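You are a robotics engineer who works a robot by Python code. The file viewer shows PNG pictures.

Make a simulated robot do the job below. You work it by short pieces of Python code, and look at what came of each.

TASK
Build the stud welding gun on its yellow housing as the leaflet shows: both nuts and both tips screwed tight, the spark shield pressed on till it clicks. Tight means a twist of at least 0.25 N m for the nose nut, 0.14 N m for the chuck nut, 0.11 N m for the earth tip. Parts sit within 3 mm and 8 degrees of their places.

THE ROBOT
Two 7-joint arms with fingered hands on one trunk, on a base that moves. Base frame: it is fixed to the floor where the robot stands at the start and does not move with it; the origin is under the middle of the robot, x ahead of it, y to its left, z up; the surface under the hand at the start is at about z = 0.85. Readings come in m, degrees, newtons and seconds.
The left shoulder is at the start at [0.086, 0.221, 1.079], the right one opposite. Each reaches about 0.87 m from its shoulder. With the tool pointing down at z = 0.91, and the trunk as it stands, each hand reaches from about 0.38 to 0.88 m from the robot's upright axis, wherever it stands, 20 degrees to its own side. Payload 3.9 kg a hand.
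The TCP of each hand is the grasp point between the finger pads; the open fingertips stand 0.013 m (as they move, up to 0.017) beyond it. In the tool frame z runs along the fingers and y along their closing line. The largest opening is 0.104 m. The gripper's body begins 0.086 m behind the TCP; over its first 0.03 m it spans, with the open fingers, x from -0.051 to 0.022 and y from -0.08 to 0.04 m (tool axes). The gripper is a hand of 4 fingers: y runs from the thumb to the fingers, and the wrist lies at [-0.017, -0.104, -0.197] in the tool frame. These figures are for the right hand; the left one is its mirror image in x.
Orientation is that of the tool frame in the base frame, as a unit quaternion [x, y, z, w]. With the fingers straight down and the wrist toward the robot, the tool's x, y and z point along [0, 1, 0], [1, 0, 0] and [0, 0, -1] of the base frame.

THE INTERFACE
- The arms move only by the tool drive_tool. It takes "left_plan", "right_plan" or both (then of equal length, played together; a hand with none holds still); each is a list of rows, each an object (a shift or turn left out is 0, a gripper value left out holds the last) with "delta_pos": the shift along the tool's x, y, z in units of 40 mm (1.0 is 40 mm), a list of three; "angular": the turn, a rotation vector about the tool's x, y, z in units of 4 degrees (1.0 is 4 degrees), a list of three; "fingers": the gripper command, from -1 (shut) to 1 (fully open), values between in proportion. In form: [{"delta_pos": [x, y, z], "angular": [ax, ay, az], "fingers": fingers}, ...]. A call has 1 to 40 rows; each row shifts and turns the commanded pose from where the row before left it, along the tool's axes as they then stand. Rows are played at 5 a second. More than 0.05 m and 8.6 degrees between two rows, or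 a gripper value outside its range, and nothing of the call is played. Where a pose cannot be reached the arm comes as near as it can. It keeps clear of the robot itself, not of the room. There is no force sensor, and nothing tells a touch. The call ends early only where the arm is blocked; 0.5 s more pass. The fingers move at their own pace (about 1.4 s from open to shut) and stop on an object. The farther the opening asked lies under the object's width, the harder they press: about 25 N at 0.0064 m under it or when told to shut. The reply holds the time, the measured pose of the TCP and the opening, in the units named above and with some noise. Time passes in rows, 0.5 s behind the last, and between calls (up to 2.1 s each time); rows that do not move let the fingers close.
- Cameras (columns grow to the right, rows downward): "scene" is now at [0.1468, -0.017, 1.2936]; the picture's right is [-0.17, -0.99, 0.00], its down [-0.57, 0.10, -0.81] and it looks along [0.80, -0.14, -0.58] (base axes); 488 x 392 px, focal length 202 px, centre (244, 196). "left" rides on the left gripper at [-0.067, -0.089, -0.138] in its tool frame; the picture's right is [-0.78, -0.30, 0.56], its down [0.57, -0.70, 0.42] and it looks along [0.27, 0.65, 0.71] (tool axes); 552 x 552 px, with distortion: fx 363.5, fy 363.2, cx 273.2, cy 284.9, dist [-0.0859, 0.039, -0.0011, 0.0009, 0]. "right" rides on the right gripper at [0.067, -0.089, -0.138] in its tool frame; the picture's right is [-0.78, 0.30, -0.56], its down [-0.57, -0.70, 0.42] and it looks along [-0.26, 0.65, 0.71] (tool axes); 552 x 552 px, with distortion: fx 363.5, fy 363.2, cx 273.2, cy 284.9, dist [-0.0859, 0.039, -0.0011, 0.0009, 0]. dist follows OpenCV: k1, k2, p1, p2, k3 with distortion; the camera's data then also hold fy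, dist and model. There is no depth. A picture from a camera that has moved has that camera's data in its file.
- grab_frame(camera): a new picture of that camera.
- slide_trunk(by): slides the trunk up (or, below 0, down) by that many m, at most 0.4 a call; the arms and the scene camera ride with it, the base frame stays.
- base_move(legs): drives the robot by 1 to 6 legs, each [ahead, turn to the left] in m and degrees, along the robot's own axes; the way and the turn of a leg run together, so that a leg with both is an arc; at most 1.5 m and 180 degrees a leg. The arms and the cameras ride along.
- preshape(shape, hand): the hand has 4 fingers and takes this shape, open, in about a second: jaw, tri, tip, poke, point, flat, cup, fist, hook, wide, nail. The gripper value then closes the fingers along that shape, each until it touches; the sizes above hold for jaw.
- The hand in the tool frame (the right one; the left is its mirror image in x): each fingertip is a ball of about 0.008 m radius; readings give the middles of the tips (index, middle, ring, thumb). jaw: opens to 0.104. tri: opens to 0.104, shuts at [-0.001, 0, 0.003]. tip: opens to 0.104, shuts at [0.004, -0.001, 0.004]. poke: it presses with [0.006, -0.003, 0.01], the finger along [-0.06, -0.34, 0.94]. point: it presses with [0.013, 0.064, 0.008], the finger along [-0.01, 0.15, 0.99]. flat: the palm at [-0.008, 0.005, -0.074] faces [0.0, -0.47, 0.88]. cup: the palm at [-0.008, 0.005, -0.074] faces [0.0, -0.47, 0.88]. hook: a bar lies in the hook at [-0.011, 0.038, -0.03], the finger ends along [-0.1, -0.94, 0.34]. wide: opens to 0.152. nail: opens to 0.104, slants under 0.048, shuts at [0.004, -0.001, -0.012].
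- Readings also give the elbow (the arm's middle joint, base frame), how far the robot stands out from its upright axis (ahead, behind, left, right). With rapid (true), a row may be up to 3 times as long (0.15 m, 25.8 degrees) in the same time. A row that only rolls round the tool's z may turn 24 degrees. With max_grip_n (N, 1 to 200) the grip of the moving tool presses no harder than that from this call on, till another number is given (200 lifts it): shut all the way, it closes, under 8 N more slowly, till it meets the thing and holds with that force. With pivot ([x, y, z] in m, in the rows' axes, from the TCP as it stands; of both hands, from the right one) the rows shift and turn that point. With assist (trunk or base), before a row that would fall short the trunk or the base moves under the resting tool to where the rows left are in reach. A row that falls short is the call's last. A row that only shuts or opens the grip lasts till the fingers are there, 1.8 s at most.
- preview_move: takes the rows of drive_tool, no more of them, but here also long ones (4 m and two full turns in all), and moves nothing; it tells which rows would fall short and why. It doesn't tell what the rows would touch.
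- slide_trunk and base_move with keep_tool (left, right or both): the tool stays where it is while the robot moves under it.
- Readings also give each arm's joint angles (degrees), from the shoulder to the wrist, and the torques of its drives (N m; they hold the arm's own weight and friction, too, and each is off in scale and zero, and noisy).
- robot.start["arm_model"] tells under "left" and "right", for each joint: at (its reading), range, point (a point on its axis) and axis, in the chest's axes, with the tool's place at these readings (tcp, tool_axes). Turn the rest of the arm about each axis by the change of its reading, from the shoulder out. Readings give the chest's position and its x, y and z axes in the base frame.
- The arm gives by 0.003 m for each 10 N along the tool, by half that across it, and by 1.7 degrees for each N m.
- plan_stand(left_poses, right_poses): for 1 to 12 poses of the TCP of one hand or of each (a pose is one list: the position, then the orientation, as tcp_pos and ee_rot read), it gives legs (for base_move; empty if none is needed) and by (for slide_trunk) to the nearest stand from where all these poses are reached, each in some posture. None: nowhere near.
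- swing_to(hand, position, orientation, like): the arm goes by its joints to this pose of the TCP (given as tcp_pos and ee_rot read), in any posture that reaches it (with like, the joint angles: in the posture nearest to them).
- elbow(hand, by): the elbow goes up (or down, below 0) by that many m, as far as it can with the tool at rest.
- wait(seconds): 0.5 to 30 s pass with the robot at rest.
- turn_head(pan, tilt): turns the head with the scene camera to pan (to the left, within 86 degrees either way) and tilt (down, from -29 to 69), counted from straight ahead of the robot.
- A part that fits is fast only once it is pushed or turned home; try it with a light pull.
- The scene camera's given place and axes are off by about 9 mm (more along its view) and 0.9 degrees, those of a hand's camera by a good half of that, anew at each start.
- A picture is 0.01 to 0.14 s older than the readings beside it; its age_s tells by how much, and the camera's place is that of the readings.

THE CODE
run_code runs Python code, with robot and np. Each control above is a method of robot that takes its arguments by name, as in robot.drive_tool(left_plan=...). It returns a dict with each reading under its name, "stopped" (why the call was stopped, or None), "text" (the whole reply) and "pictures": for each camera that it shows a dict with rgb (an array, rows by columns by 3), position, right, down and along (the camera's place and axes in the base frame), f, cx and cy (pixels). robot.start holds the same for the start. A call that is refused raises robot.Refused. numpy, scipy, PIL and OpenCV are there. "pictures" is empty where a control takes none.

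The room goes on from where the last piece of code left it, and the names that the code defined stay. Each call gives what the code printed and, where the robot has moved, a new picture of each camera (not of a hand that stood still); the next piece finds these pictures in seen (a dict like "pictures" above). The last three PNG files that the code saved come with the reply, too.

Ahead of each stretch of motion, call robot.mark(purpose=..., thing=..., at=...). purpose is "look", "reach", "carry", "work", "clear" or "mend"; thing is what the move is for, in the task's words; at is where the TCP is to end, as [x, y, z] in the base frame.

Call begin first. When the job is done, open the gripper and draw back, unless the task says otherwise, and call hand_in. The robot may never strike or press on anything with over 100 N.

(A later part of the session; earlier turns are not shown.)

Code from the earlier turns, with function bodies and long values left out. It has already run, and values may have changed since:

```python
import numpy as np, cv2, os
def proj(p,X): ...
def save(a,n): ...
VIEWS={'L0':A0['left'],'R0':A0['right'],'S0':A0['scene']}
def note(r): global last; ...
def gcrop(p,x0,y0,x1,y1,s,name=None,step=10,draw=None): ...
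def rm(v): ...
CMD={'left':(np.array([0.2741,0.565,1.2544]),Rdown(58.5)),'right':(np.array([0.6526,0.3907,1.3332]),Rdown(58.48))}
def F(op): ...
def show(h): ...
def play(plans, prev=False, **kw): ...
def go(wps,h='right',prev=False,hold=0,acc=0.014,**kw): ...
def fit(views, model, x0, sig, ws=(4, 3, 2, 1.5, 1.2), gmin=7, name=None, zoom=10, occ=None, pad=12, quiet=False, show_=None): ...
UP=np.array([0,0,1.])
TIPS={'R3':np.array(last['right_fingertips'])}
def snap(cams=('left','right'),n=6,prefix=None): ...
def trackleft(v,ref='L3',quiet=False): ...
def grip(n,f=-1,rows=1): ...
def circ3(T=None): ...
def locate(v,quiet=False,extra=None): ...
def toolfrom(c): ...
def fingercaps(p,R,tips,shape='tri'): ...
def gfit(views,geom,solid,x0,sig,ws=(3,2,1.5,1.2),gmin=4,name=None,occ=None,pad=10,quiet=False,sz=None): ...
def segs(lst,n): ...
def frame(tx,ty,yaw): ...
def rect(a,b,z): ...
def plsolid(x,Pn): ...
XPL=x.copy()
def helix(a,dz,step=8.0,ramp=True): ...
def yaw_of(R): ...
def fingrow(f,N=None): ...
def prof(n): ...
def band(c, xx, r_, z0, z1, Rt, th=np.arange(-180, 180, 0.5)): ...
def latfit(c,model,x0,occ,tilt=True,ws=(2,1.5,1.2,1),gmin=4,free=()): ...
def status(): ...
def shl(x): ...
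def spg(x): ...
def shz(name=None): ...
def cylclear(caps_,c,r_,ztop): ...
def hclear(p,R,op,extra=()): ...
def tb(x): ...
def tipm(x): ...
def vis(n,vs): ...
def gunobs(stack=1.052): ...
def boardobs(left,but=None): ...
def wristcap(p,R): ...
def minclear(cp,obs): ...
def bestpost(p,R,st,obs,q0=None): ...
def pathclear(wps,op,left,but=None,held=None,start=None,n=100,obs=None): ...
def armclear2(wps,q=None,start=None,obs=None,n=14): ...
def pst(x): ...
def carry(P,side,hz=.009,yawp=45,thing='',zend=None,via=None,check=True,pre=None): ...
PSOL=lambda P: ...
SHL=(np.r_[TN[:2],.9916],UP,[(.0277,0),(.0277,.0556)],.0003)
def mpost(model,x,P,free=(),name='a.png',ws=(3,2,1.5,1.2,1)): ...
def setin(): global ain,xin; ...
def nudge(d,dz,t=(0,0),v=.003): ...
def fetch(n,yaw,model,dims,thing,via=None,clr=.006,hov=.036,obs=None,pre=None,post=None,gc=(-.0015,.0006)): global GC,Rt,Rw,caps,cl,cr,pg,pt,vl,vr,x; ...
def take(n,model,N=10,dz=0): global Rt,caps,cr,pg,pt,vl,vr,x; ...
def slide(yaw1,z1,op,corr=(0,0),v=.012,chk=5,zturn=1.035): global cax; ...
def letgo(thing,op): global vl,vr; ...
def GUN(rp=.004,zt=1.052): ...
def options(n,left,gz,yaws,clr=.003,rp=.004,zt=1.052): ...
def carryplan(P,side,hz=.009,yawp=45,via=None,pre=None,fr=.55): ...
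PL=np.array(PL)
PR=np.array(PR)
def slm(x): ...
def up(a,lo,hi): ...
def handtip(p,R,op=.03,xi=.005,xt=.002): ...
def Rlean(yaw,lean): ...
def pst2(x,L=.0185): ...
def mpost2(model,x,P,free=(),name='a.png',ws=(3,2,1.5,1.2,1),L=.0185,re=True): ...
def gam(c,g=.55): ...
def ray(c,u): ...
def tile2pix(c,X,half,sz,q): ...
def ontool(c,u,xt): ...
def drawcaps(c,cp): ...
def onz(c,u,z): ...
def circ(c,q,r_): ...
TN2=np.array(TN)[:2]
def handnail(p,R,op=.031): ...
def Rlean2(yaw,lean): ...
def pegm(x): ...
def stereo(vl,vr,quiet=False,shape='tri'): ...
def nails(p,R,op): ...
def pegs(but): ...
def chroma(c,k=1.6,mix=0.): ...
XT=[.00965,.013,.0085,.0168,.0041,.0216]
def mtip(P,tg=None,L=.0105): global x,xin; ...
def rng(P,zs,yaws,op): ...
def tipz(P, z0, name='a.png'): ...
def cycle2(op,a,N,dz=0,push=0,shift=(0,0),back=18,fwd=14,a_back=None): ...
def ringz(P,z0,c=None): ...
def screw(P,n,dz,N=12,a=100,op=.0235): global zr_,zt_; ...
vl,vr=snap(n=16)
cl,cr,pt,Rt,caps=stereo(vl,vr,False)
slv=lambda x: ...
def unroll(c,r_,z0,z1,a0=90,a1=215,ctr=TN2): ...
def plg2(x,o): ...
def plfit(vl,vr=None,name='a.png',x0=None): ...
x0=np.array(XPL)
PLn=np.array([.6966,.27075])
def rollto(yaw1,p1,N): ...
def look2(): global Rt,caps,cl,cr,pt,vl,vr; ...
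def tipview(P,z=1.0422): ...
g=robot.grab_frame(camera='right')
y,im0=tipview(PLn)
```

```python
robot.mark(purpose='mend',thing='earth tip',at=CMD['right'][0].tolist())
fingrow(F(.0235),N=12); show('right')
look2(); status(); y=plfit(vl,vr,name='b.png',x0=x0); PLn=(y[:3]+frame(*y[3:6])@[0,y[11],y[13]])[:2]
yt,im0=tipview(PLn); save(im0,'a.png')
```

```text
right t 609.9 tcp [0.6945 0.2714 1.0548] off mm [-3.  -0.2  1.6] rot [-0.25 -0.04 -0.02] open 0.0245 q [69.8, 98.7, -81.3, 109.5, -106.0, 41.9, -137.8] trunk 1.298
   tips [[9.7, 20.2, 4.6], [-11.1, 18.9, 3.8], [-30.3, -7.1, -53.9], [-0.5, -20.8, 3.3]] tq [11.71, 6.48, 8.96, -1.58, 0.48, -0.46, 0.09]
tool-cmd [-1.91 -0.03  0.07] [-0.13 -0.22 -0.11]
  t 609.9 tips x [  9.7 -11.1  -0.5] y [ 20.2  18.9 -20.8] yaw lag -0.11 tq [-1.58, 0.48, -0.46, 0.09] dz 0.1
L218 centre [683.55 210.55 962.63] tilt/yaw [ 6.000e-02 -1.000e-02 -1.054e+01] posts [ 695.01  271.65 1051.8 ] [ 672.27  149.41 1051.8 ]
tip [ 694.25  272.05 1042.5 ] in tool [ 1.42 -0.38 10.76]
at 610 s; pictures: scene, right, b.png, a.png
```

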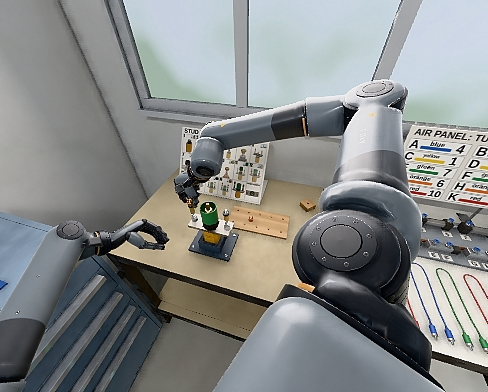

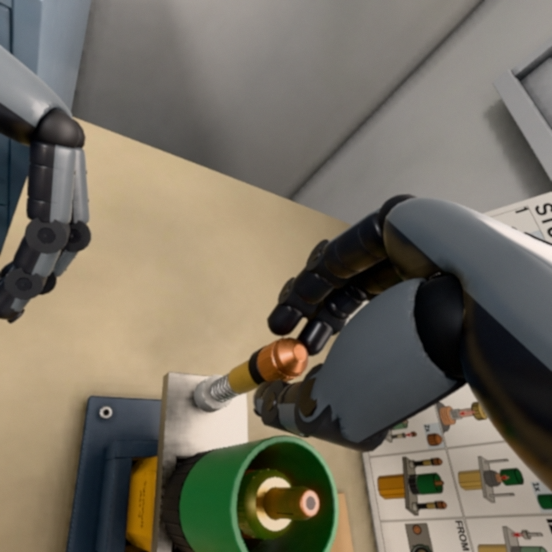

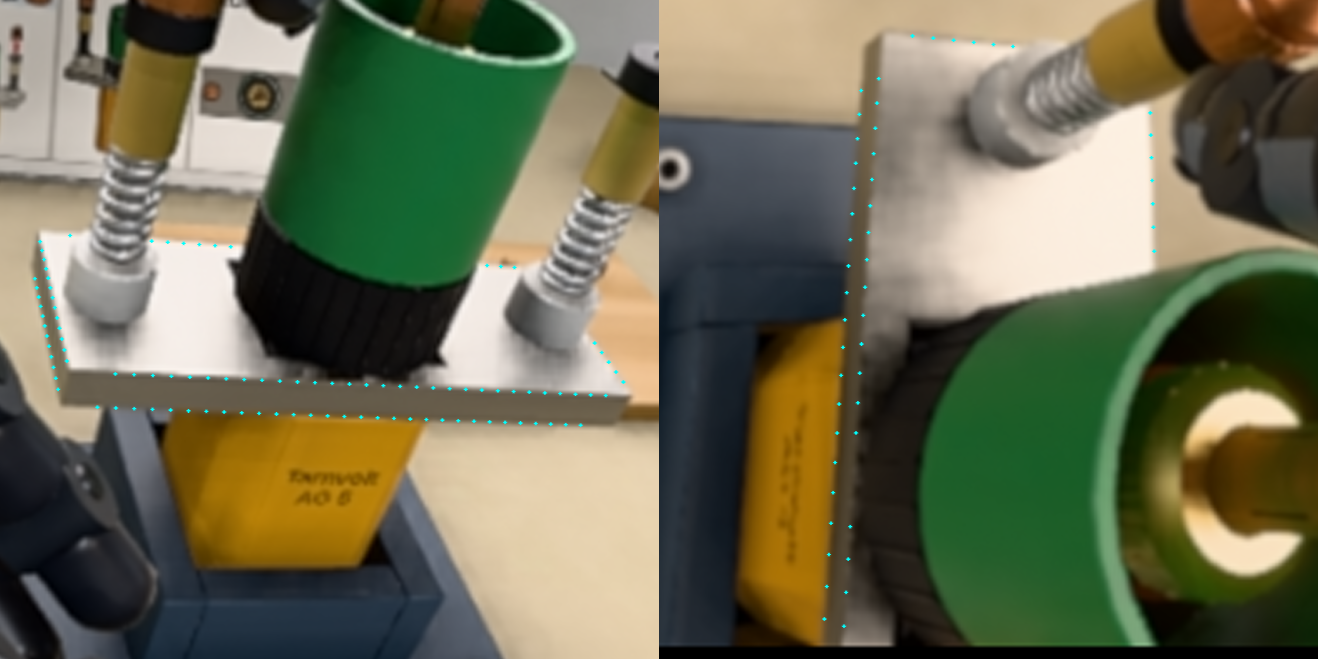

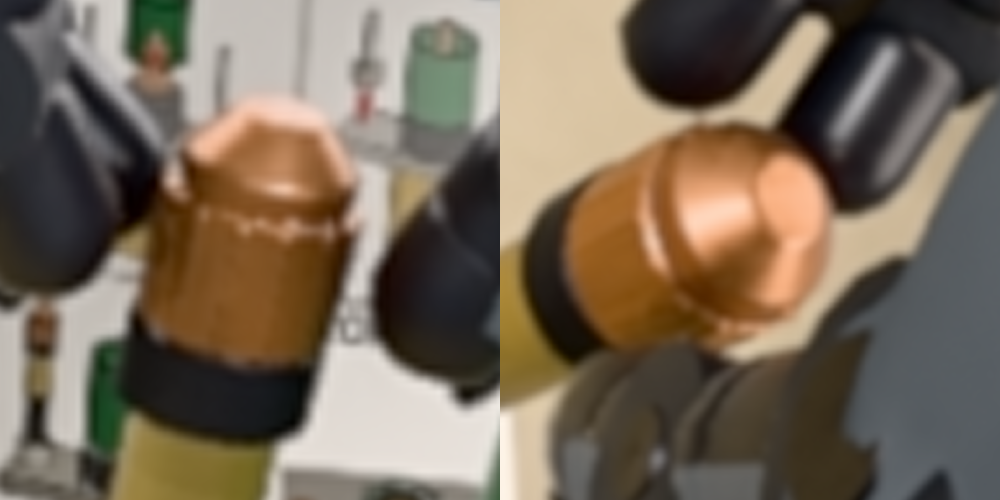

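```python
p0,R0=CMD['right']; p1=p0+[-.0021,.0012,0]
robot.mark(purpose='work',thing='earth tip',at=p1.tolist())
r=note(robot.drive_tool(right_plan=[{'delta_pos':(R0.T@(p1-p0)/.04).tolist()},{},{'fingers':-1}],max_grip_n=12)); CMD['right']=(p1,R0); show('right')
look2(); status(); yt,im0=tipview(PLn); save(im0,'a.png'); vA=vr; yA=yt; vlA=vl
```

```text
right t 612.1 tcp [0.6932 0.273  1.0553] off mm [-2.2  0.2  2.1] rot [-0.18 -0.18 -0.02] open 0.0113 q [69.9, 98.5, -81.2, 109.6, -106.4, 42.1, -137.2] trunk 1.2964
   tips [[7.6, 12.8, 2.8], [-11.5, 11.4, 3.5], [-29.6, -7.0, -62.3], [0.5, -12.0, 1.8]] tq [10.85, 4.93, 8.29, -1.45, 0.59, -0.63, 0.16]
tool-cmd [-1.66 -0.51  0.68] [ 0.   -0.3  -0.06]
  t 612.1 tips x [  7.6 -11.5   0.5] y [ 12.8  11.4 -12. ] yaw lag -0.06 tq [-1.45, 0.59, -0.63, 0.16] dz 0.7
tip [ 694.42  272.34 1042.12] in tool [-0.48  0.39 11.76]
at 612 s; pictures: scene, right, a.png
```

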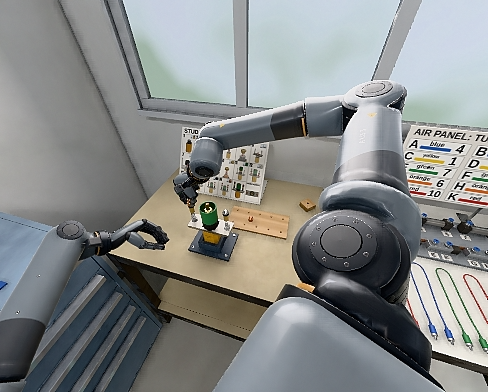

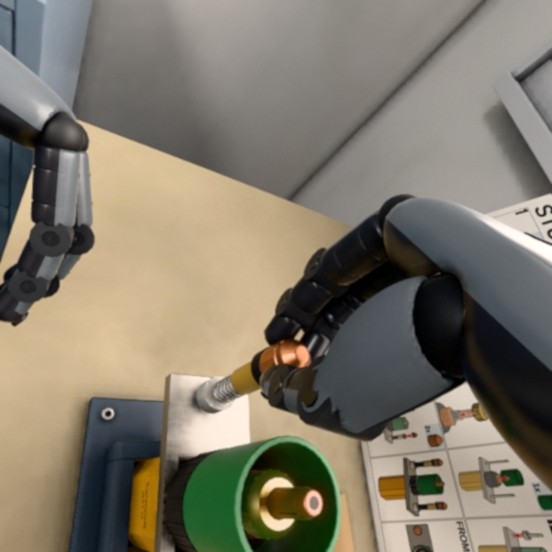

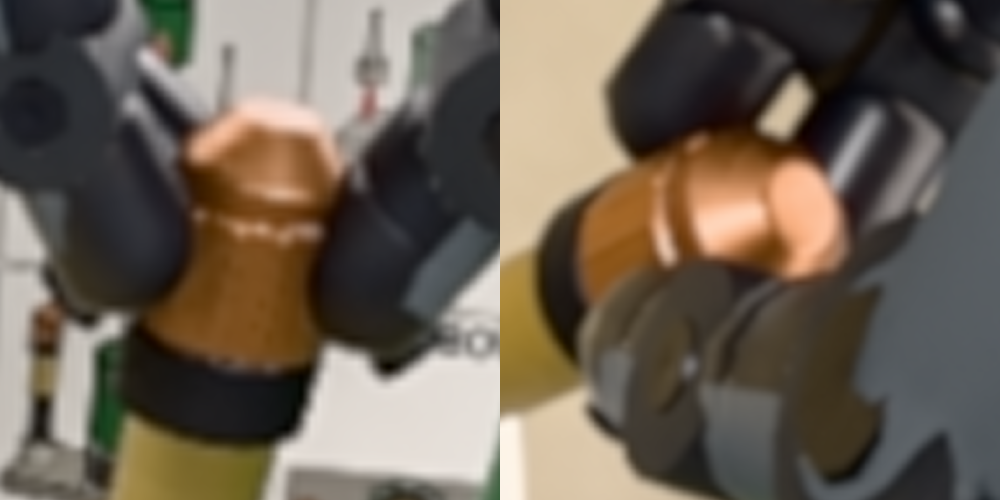

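```python
p0,R0=CMD['right']; xin=np.array([-.0012,.0003,.0117]); cax=p0+R0@xin
def kn(v,y,r_=.0096,z=(.002,.0115)):
    c=locate(v,quiet=True); p,R=toolfrom(c); th=np.arange(-100,60,.25)
    c=dict(c); c['rgb']=c['rgbf']; b=band(c,y[:3],r_,z[0],z[1],R,th).mean(2); b=b/(cv2.GaussianBlur(b,(0,0),sigmaX=25,sigmaY=.1)+3)
    return cv2.resize(np.clip(128+(b-1+.03)*1200,0,255),None,fx=2,fy=8).astype(np.uint8)[::-1]
KN=[kn(vA,yA)]
def part(a,dz,P):
    global yt
    ps=helix(a,dz); r=play({'right':(ps,[None]*len(ps))})
    look2(); s=status(); yt,im=tipview(P); save(im,'a.png'); KN.append(kn(vr,yt))
    save(np.dstack([np.vstack([np.vstack([k,np.full((4,k.shape[1]),255,np.uint8)]) for k in KN[-6:]])]*3),'b.png')
part(-45,-.00015,PLn)
```

```text
right t 614.0 tcp [0.6914 0.2745 1.0549] off mm [-4.7  1.   1.9] rot [-0.32 -0.03  0.39] open 0.0098 q [76.0, 85.9, -81.0, 109.3, -120.7, 77.8, -85.0] trunk 1.2969
   tips [[7.7, 11.5, 2.6], [-10.7, 11.8, 4.6], [-30.3, -3.8, -64.6], [1.4, -8.8, 1.0]] tq [12.13, 6.84, 7.52, -3.67, -1.48, -0.48, 0.4]
tool-cmd [-3.54  3.41  3.01] [-0.42 -0.27  0.07]
  t 614.0 tips x [  7.7 -10.7   1.4] y [11.5 11.8 -8.8] yaw lag 0.07 tq [-3.67, -1.48, -0.48, 0.4] dz 3.0
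tip [ 692.01  271.98 1042.91] in tool [-4.65 -1.4  13.19]
at 618 s; pictures: scene, right, a.png, b.png
```

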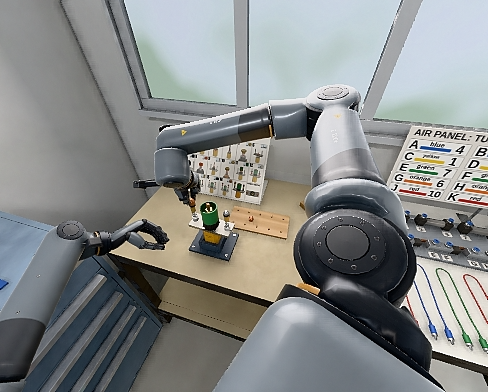

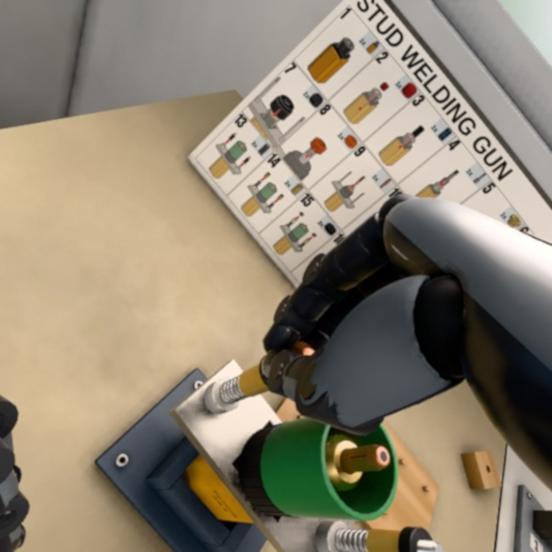

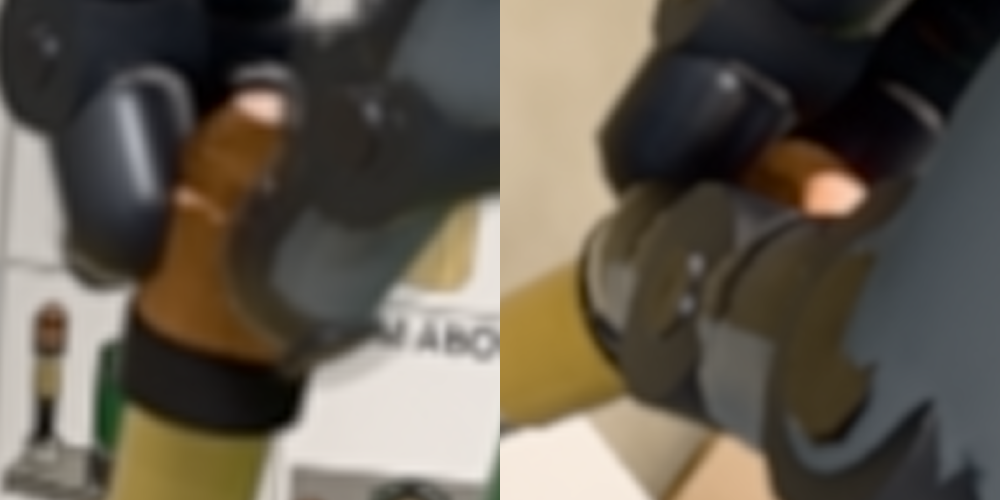

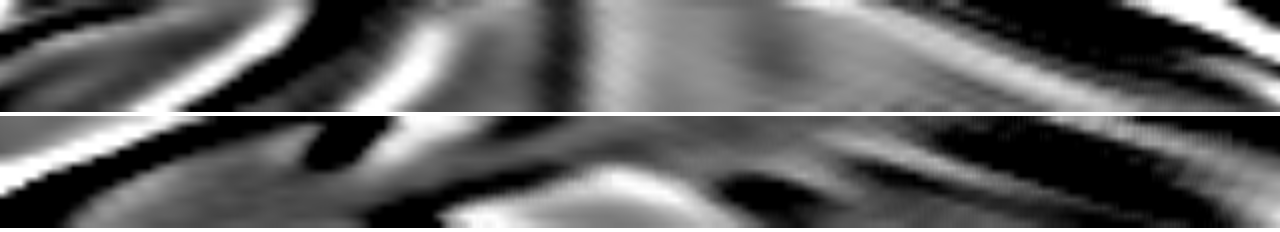

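```python
robot.mark(purpose='mend',thing='earth tip',at=CMD['right'][0].tolist())
fingrow(F(.0245),N=12); show('right')
look2(); status(); y=plfit(vl,vr,name='b.png',x0=x0); PLn=(y[:3]+frame(*y[3:6])@[0,y[11],y[13]])[:2]
yt,im0=tipview(PLn)
T_=[]
for v in ('L209','L210','L214','L218','L219',vl):
    c=trackleft(v,quiet=True); u=proj(c,np.r_[.6946,.2718,1.036]); T_.append(gcrop(gam(c,.8),u[0]-19,u[1]-46,u[0]+19,u[1]+50,7)[:670,:265])
save(np.hstack(T_),'a.png')
```

```text
right t 619.1 tcp [0.6943 0.2754 1.0524] off mm [-1.8  1.9 -0.6] rot [-0.06 -0.25  0.23] open 0.0253 q [75.8, 85.9, -81.0, 109.2, -121.1, 77.5, -84.6] trunk 1.2962
   tips [[9.2, 20.6, 4.1], [-11.1, 20.4, 3.6], [-29.9, -6.5, -54.9], [0.8, -21.8, 2.9]] tq [13.44, 5.82, 8.75, -1.15, 0.04, 0.03, 0.04]
tool-cmd [-1.68  0.31  0.06] [-0.11 -0.27  0.1 ]
  t 619.1 tips x [  9.2 -11.1   0.8] y [ 20.6  20.4 -21.8] yaw lag 0.10 tq [-1.15, 0.04, 0.03, 0.04] dz 0.1
L221 centre [683.02 209.87 962.74] tilt/yaw [  0.03  -0.13 -12.97] posts [ 697.02  270.25 1052.05] [ 669.11  149.08 1051.78]
tip [ 698.04  270.3  1041.82] in tool [-4.06  2.95 11.32]
at 619 s; pictures: scene, right, b.png, a.png
```

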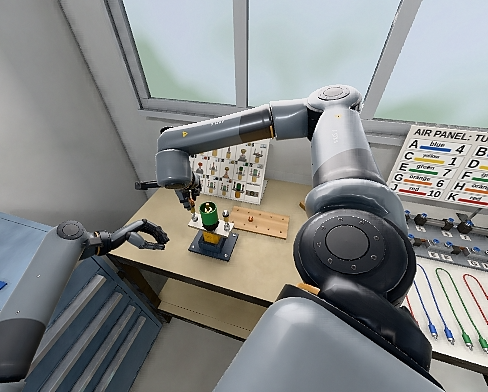

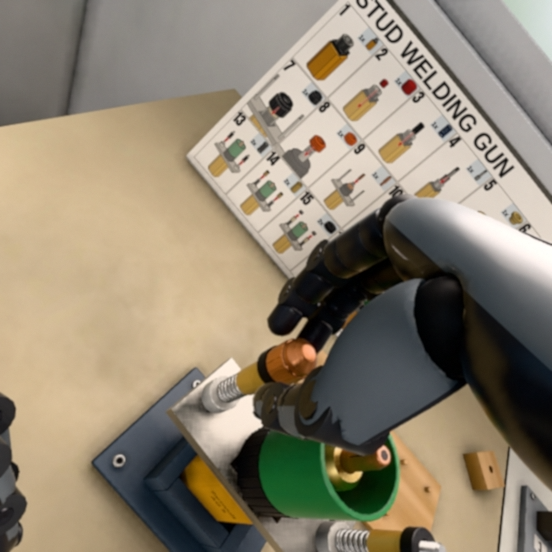

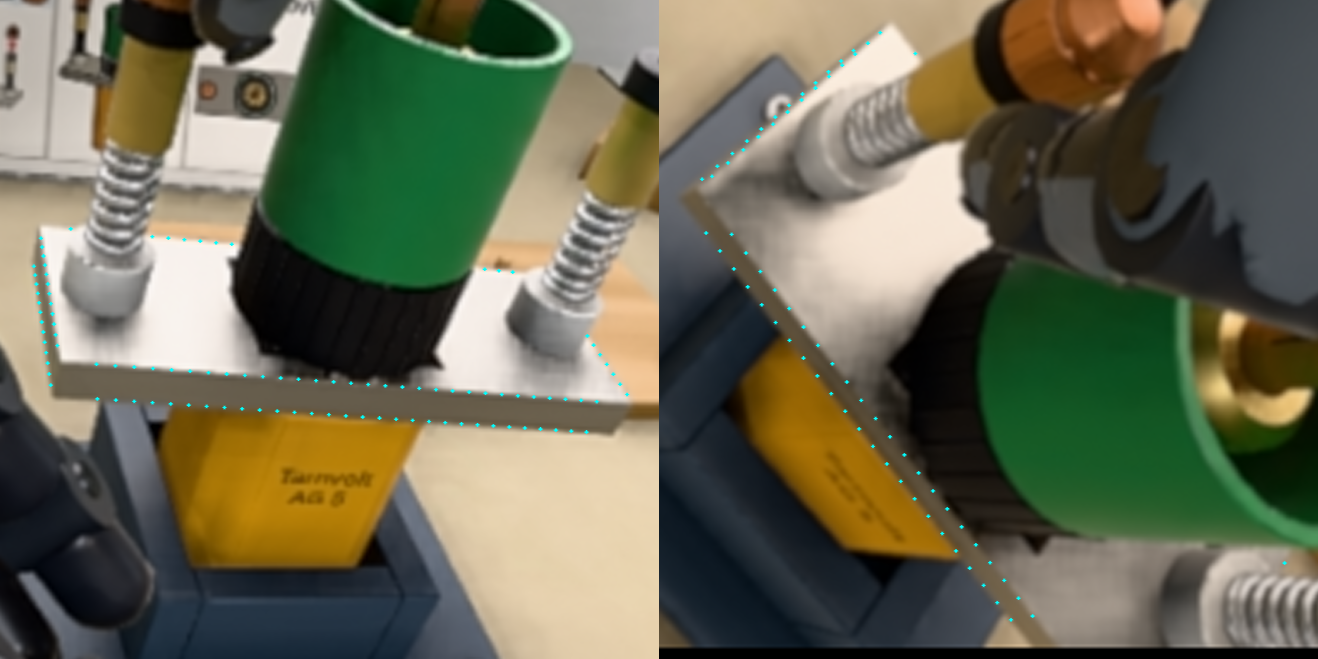

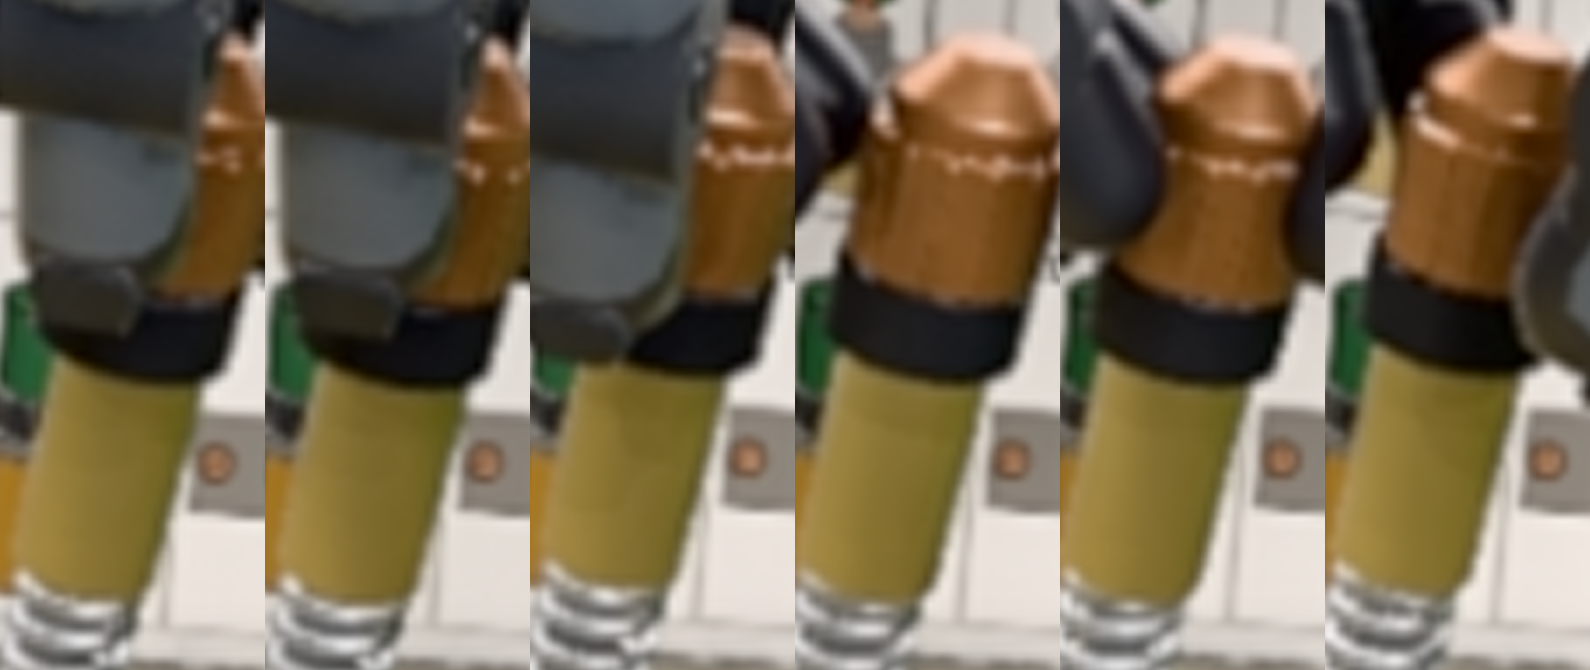

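```python
def knw(v,P0,a0,a1,side):
    if side=='L': c=trackleft(v,quiet=True); cf=chroma(c)
    else: c=locate(v,quiet=True); cf=c
    vr_='R'+v[1:]; cc=locate(vr_,quiet=True); p,R=toolfrom(cc); cp=fingercaps(p,R,TIPS[vr_],'tri')
    a,l,_=latfit(cf,tipm,np.r_[P0,1.0422,0,0,XT],([SHL],cp),ws=(2,1.5,1.2,1),tilt=False)
    u=unroll(c,.0096,a[2]+.001,a[2]+.0135,a0,a1,ctr=a[:2]).mean(2); u=u/(cv2.GaussianBlur(u,(0,0),sigmaX=60,sigmaY=1)+3)
    im=np.clip(128+(u-.97)*1100,0,255).astype(np.uint8); cv2.putText(im,v,(3,20),0,.6,255,2); return np.vstack([im,np.full((3,im.shape[1]),255,np.uint8)])
PP={209:(.6951,.271),210:(.6938,.2716),214:(.6966,.2708),215:(.6966,.2708),218:(.6945,.2718),219:(.6945,.2718),221:(.697,.2703)}
rows=[knw('L%d'%k,PP[k],90,240,'L') for k in (209,210,215,218,219,221)]+[knw('R%d'%k,PP[k],90,240,'R') for k in (209,210,215,218,219,221)]
save(np.dstack([np.vstack(rows)]*3),'a.png')
```

```text
at 619 s; pictures: a.png
```

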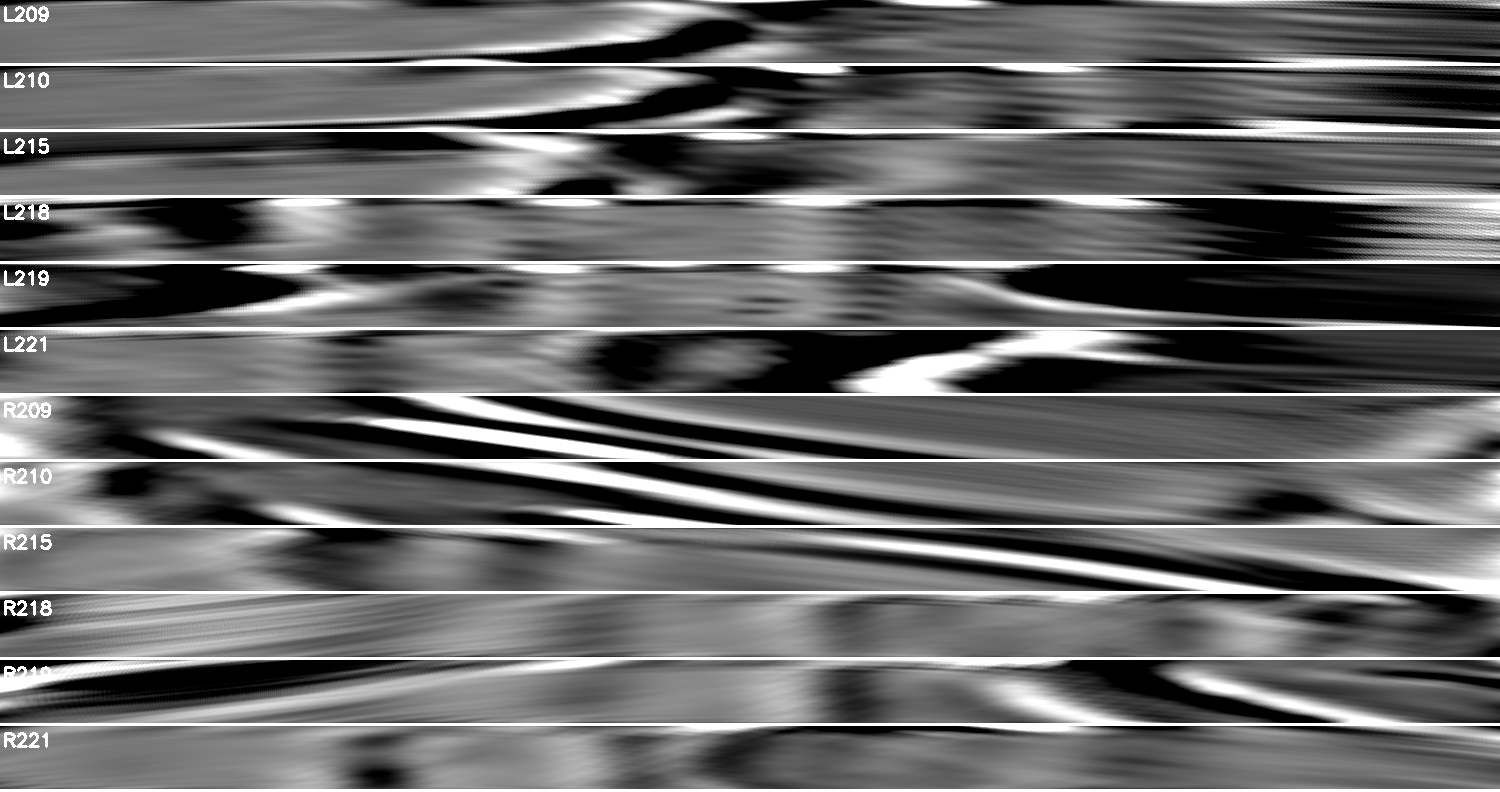

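```python
def enh(c,u,hw,s):
    im=c['rgbf']; x0_,y0_=u[0]-hw,u[1]-hw
    M=np.array([[1/s,0,x0_],[0,1/s,y0_]]); g=cv2.warpAffine(im.astype(np.float32),M,(int(2*hw*s),int(2*hw*s)),flags=cv2.INTER_LANCZOS4|cv2.WARP_INVERSE_MAP)
    g=g+1.8*(g-cv2.GaussianBlur(g,(0,0),1.6*s)); return np.clip(255*(np.clip(g,0,255)/255)**.8,0,255).astype(np.uint8)
T1=[];T2=[]
for k in (215,218,219,221):
    c=trackleft('L%d'%k,quiet=True); T1.append(enh(c,proj(c,np.r_[PP[k],1.053]),20,10))
    c=locate('R%d'%k,quiet=True); T2.append(enh(c,proj(c,np.r_[PP[k],1.051]),31.25,6.4))
save(np.vstack([np.hstack(T1),np.hstack(T2)]),'a.png')
```

```text
at 619 s; pictures: a.png
```

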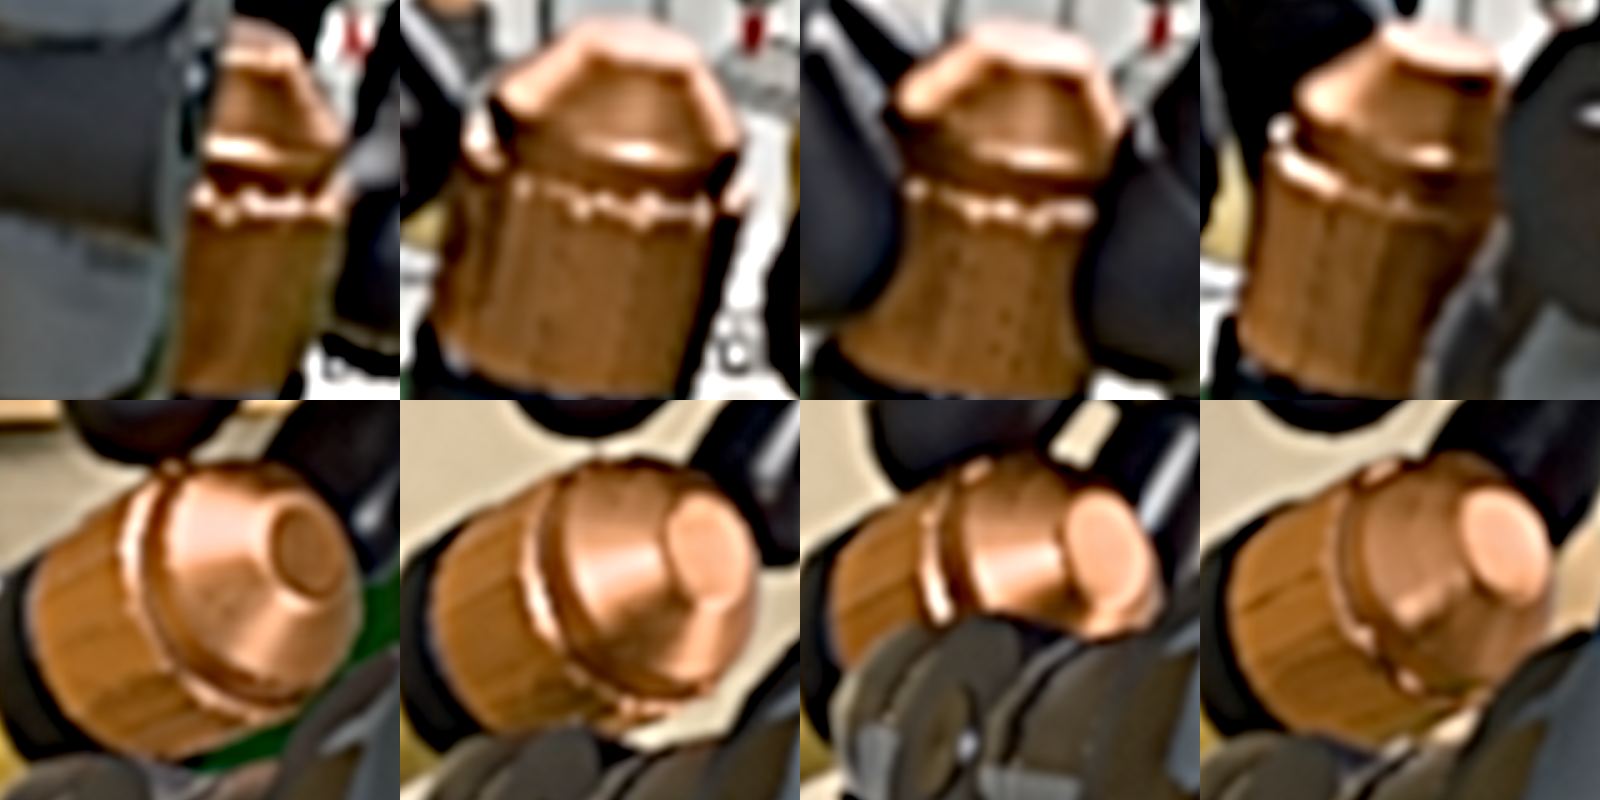

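```python
def ribs(v,P0=None,z0=1.0422,show_=True):
    c=locate(v,quiet=True); p,R=toolfrom(c); cp=fingercaps(p,R,TIPS[v],'tri')
    if P0 is None: P0=(p+R@[-.001,.0003,0])[:2]
    y=fit([c],tipm,np.r_[P0,z0,0,0,XT],[.002,.002,.0003,0,0]+[0]*6,occ=[([],cp)],gmin=4,ws=(4,3,2,1.5,1.2,1),quiet=True)
    az=np.degrees(np.arctan2(*(c['position'][:2]-y[:2])[::-1]))%360
    a0=30; u=unroll(c,.0096,y[2]+.0015,y[2]+.0115,a0,270,ctr=y[:2]).mean(2); u=u/(cv2.GaussianBlur(u,(0,0),sigmaX=70,sigmaY=1)+3)
    th=np.arange(a0,270,.1)[:u.shape[1]]; im=np.clip(128+(u-.97)*1100,0,255).astype(np.uint8); im[:,np.abs(th-az)>62]=90
    im=np.ascontiguousarray(cv2.resize(im,(1560,50),interpolation=cv2.INTER_AREA)); cv2.putText(im,v,(3,20),0,.6,255,2)
    bar=np.full((6,1560),255,np.uint8); bar[:,::195]=0; bar[:,1::195]=0; bar[:3,::65]=0
    return np.vstack([im,bar])
rows=[ribs('R%d'%k,PP.get(k),z) for k,z in ((200,1.046),(201,1.0457),(202,1.0452),(203,1.0448),(204,1.0443),(205,1.0439),(206,1.0435),(207,1.0432),(208,1.0429),(209,1.0426),(210,1.0422),(215,1.0422),(218,1.0422),(219,1.0422),(221,1.0422))]
save(np.dstack([np.vstack(rows)]*3),'a.png')
```

```text
at 619 s; pictures: a.png
```

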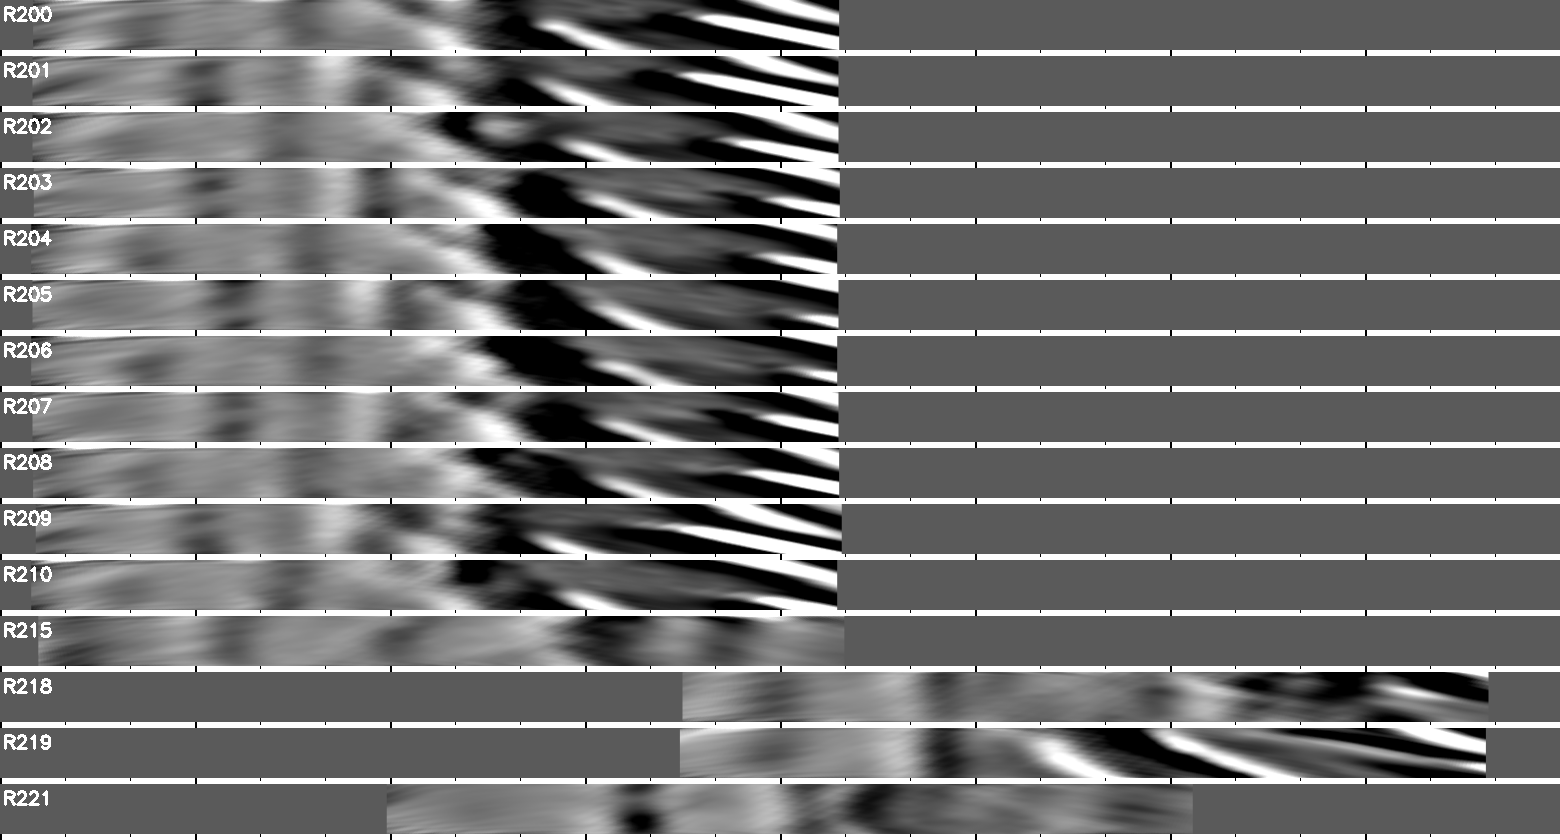

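```python
p0,R0=CMD['right']; p1=p0+[.0027,-.0022,0]
robot.mark(purpose='work',thing='earth tip',at=p1.tolist())
go([dict(p=p1,R=R0,v=.003)])
look2(); status()
def tipin(P0,z0=1.0422):
    # tip's place in the tool frame: right camera at known height, and sideways from the left camera
    y=fit([cr],tipm,np.r_[P0,z0,0,0,XT],[.002,.002,.0002,0,0]+[0]*6,occ=[([],caps)],gmin=4,ws=(3,2,1.5,1.2,1),quiet=True); i1=cv2.resize(fit.im,(400,400))
    a,l1,i2=latfit(chroma(cl),tipm,y,([SHL],caps),ws=(2,1.5,1.2,1),tilt=False)
    d=y[:2]-cr['position'][:2]; d/=np.linalg.norm(d); l2=np.array([-d[1],d[0]]); 
    q=np.linalg.lstsq(np.array([l1,l2,d*.4]),np.array([l1@a[:2],l2@y[:2],.4*d@y[:2]]),rcond=None)[0]
    print('tip R',np.round(y[:2]*1e3,2),'both',np.round(q*1e3,2),'zL %.2f'%(a[2]*1e3),'in tool R',np.round(Rt.T@(y[:3]-pt)*1e3,2),'both',np.round(Rt.T@(np.r_[q,z0]-pt)*1e3,2))
    save(np.hstack([i1,i2,enh(cr,np.array([290,362]),50,4)]),'a.png'); return q
q=tipin(np.array([.6975,.2703]))
```

```text
right t 620.4 tcp [0.6966 0.2724 1.0528] off mm [-2.2  1.1 -0.2] rot [-0.07 -0.09  0.39] open 0.0248 q [75.6, 86.6, -81.0, 109.4, -121.0, 77.1, -85.0] trunk 1.2962
   tips [[9.2, 20.6, 4.1], [-11.1, 20.4, 3.6], [-29.9, -7.4, -53.4], [0.0, -21.0, 2.9]] tq [13.55, 6.11, 8.67, -1.37, 0.07, 0.03, 0.08]
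tool-cmd [-2.08  0.08 -0.07] [-0.12 -0.37  0.2 ]
  t 620.4 tips x [  9.2 -11.1   0. ] y [ 20.6  20.4 -21. ] yaw lag 0.20 tq [-1.37, 0.07, 0.03, 0.08] dz -0.1
tip R [696.62 270.94] both [696.5  270.69] zL 1042.15 in tool R [-0.38 -0.19 10.68] both [-0.6  -0.35 10.78]
at 620 s; pictures: scene, a.png
```

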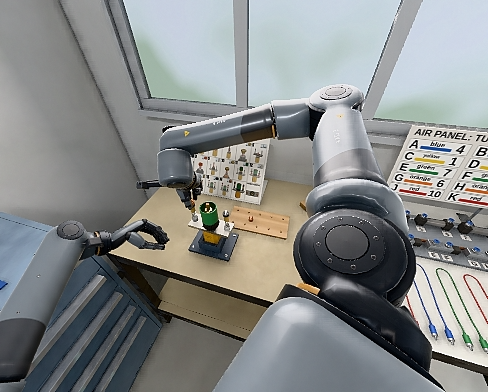

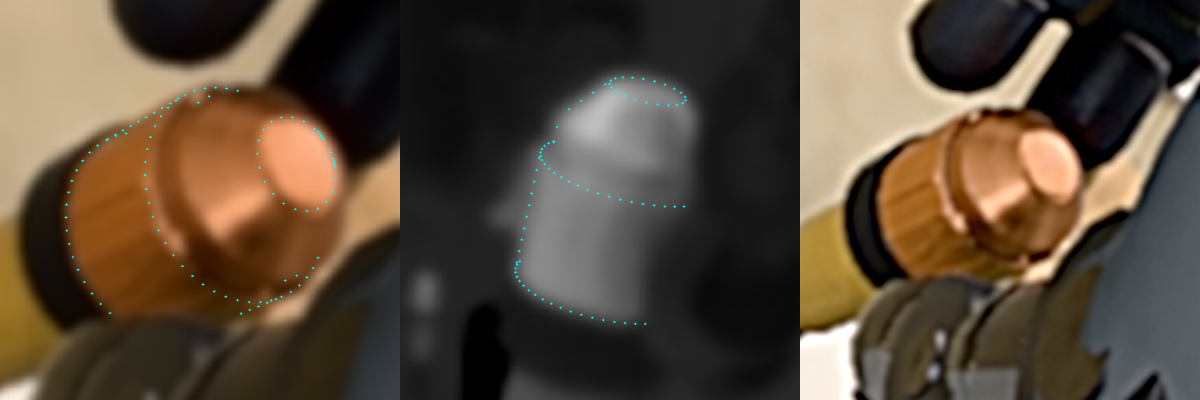

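```python
def ribt(v,z0=1.0422,P0=None):
    # ribs by angle in the tool frame (world angle minus hand yaw)
    c=locate(v,quiet=True); p,R=toolfrom(c); cp=fingercaps(p,R,TIPS[v],'tri')
    if P0 is None: P0=(p+R@[-.001,.0003,0])[:2]
    y=fit([c],tipm,np.r_[P0,z0,0,0,XT],[.002,.002,.0003,0,0]+[0]*6,occ=[([],cp)],gmin=4,ws=(4,3,2,1.5,1.2,1),quiet=True)
    yw=yaw_of(R); a0=yw+80; u=unroll(c,.0096,y[2]+.0015,y[2]+.0115,a0,a0+100,ctr=y[:2]).mean(2)[:,:1000]; u=u/(cv2.GaussianBlur(u,(0,0),sigmaX=70,sigmaY=1)+3)
    im=np.ascontiguousarray(np.clip(128+(u-.97)*1100,0,255).astype(np.uint8)[:50]); cv2.putText(im,'%s yaw %.1f'%(v,yw),(3,20),0,.6,255,2)
    bar=np.full((6,im.shape[1]),255,np.uint8); bar[:,::100]=0; bar[:,1::100]=0
    return np.vstack([im,bar])
RB=[ribt(vr)]; HV=[enh(cr,np.array([290,362]),50,4)]
def chk(z0=1.0422):
    look2(); status(); RB.append(ribt(vr,z0)); HV.append(enh(cr,np.array([290,362]),50,4))
    save(np.dstack([np.vstack([r_[:,:999] for r_ in RB[-10:]])]*3),'b.png'); save(np.hstack(HV[-4:]),'a.png')
grip(9); chk()
```

```text
right t 621.7 tcp [0.695  0.2719 1.0541] off mm [-3.8  0.6  1.1] rot [-0.06 -0.25  0.39] open 0.0122 q [75.7, 86.6, -81.0, 109.4, -120.9, 77.2, -85.0] trunk 1.2964
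   tips [[8.3, 10.7, 2.2], [-11.4, 10.3, 4.1], [-29.6, -7.1, -57.3], [-0.1, -11.0, 2.0]] tq [12.5, 5.75, 8.35, -2.16, -0.38, -0.07, 0.14]
tool-cmd [-2.6  -0.34  1.07] [-0.15 -0.33  0.19]
  t 621.7 tips x [  8.3 -11.4  -0.1] y [ 10.7  10.3 -11. ] yaw lag 0.19 tq [-2.16, -0.38, -0.07, 0.14] dz 1.1
at 622 s; pictures: scene, right, b.png, a.png
```

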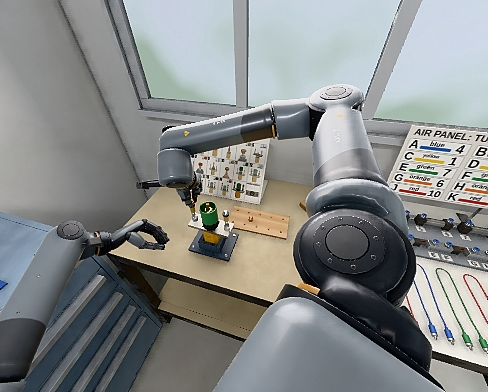

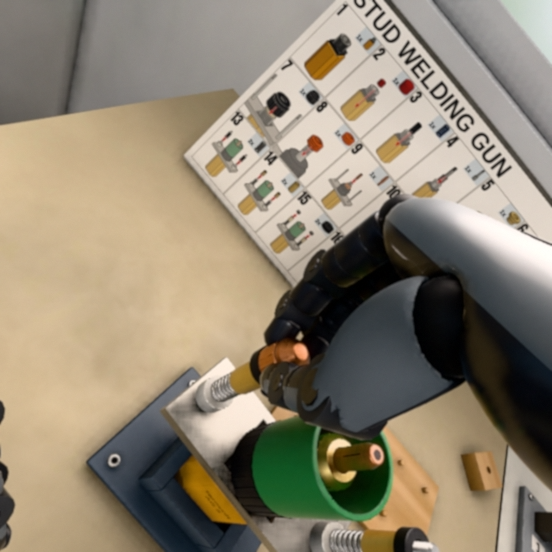

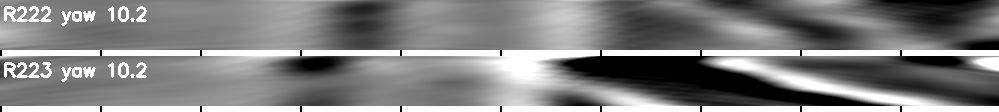

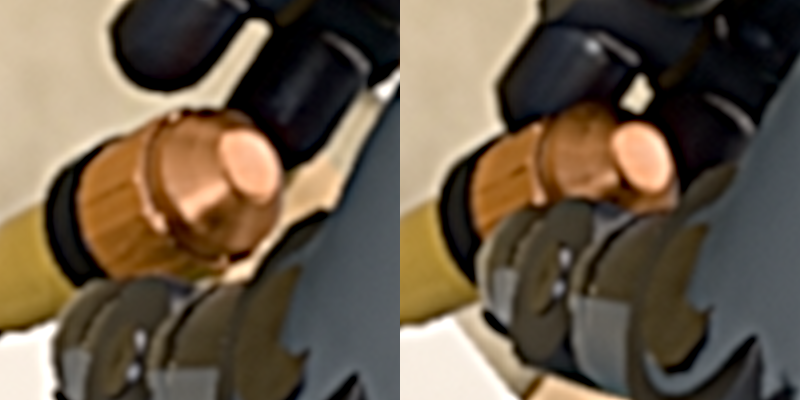

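```python
ks=(198,199,207,210,219,223)
save(np.vstack([np.hstack([enh(VIEWS['R%d'%k],np.array([295,362]),55,4.5) for k in ks[:3]]),np.hstack([enh(VIEWS['R%d'%k],np.array([295,362]),55,4.5) for k in ks[3:]])]),'a.png')
T1=[]
for k in (198,199,218,219,222,223):
    c=trackleft('L%d'%k,quiet=True); T1.append(enh(c,proj(c,np.r_[.695,.2715,1.056]),40,6))
save(np.vstack([np.hstack(T1[:3]),np.hstack(T1[3:])]),'b.png')
for k in ks: print(k,np.round(TIPS['R%d'%k][[0,1,3]]*1e3,1).tolist(),np.round(circ3(TIPS['R%d'%k])[1]*1e3,1))
```

```text
198 [[8.1, 11.5, 4.5], [-11.8, 12.4, 2.8], [-0.6, -15.7, 3.1]] 15.7
199 [[8.1, 11.5, 4.5], [-10.7, 12.1, 4.3], [0.3, -14.6, 1.8]] 14.9
207 [[7.8, 11.9, 3.5], [-10.8, 10.3, 2.0], [-1.5, -15.2, 2.4]] 14.8
210 [[8.3, 12.1, 4.8], [-10.3, 11.5, 4.0], [0.0, -16.2, 2.0]] 15.6
219 [[7.6, 12.8, 2.8], [-11.5, 11.4, 3.5], [0.5, -12.0, 1.8]] 14.0
223 [[8.3, 10.7, 2.2], [-11.4, 10.3, 4.1], [-0.1, -11.0, 2.0]] 13.0
at 622 s; pictures: a.png, b.png
```

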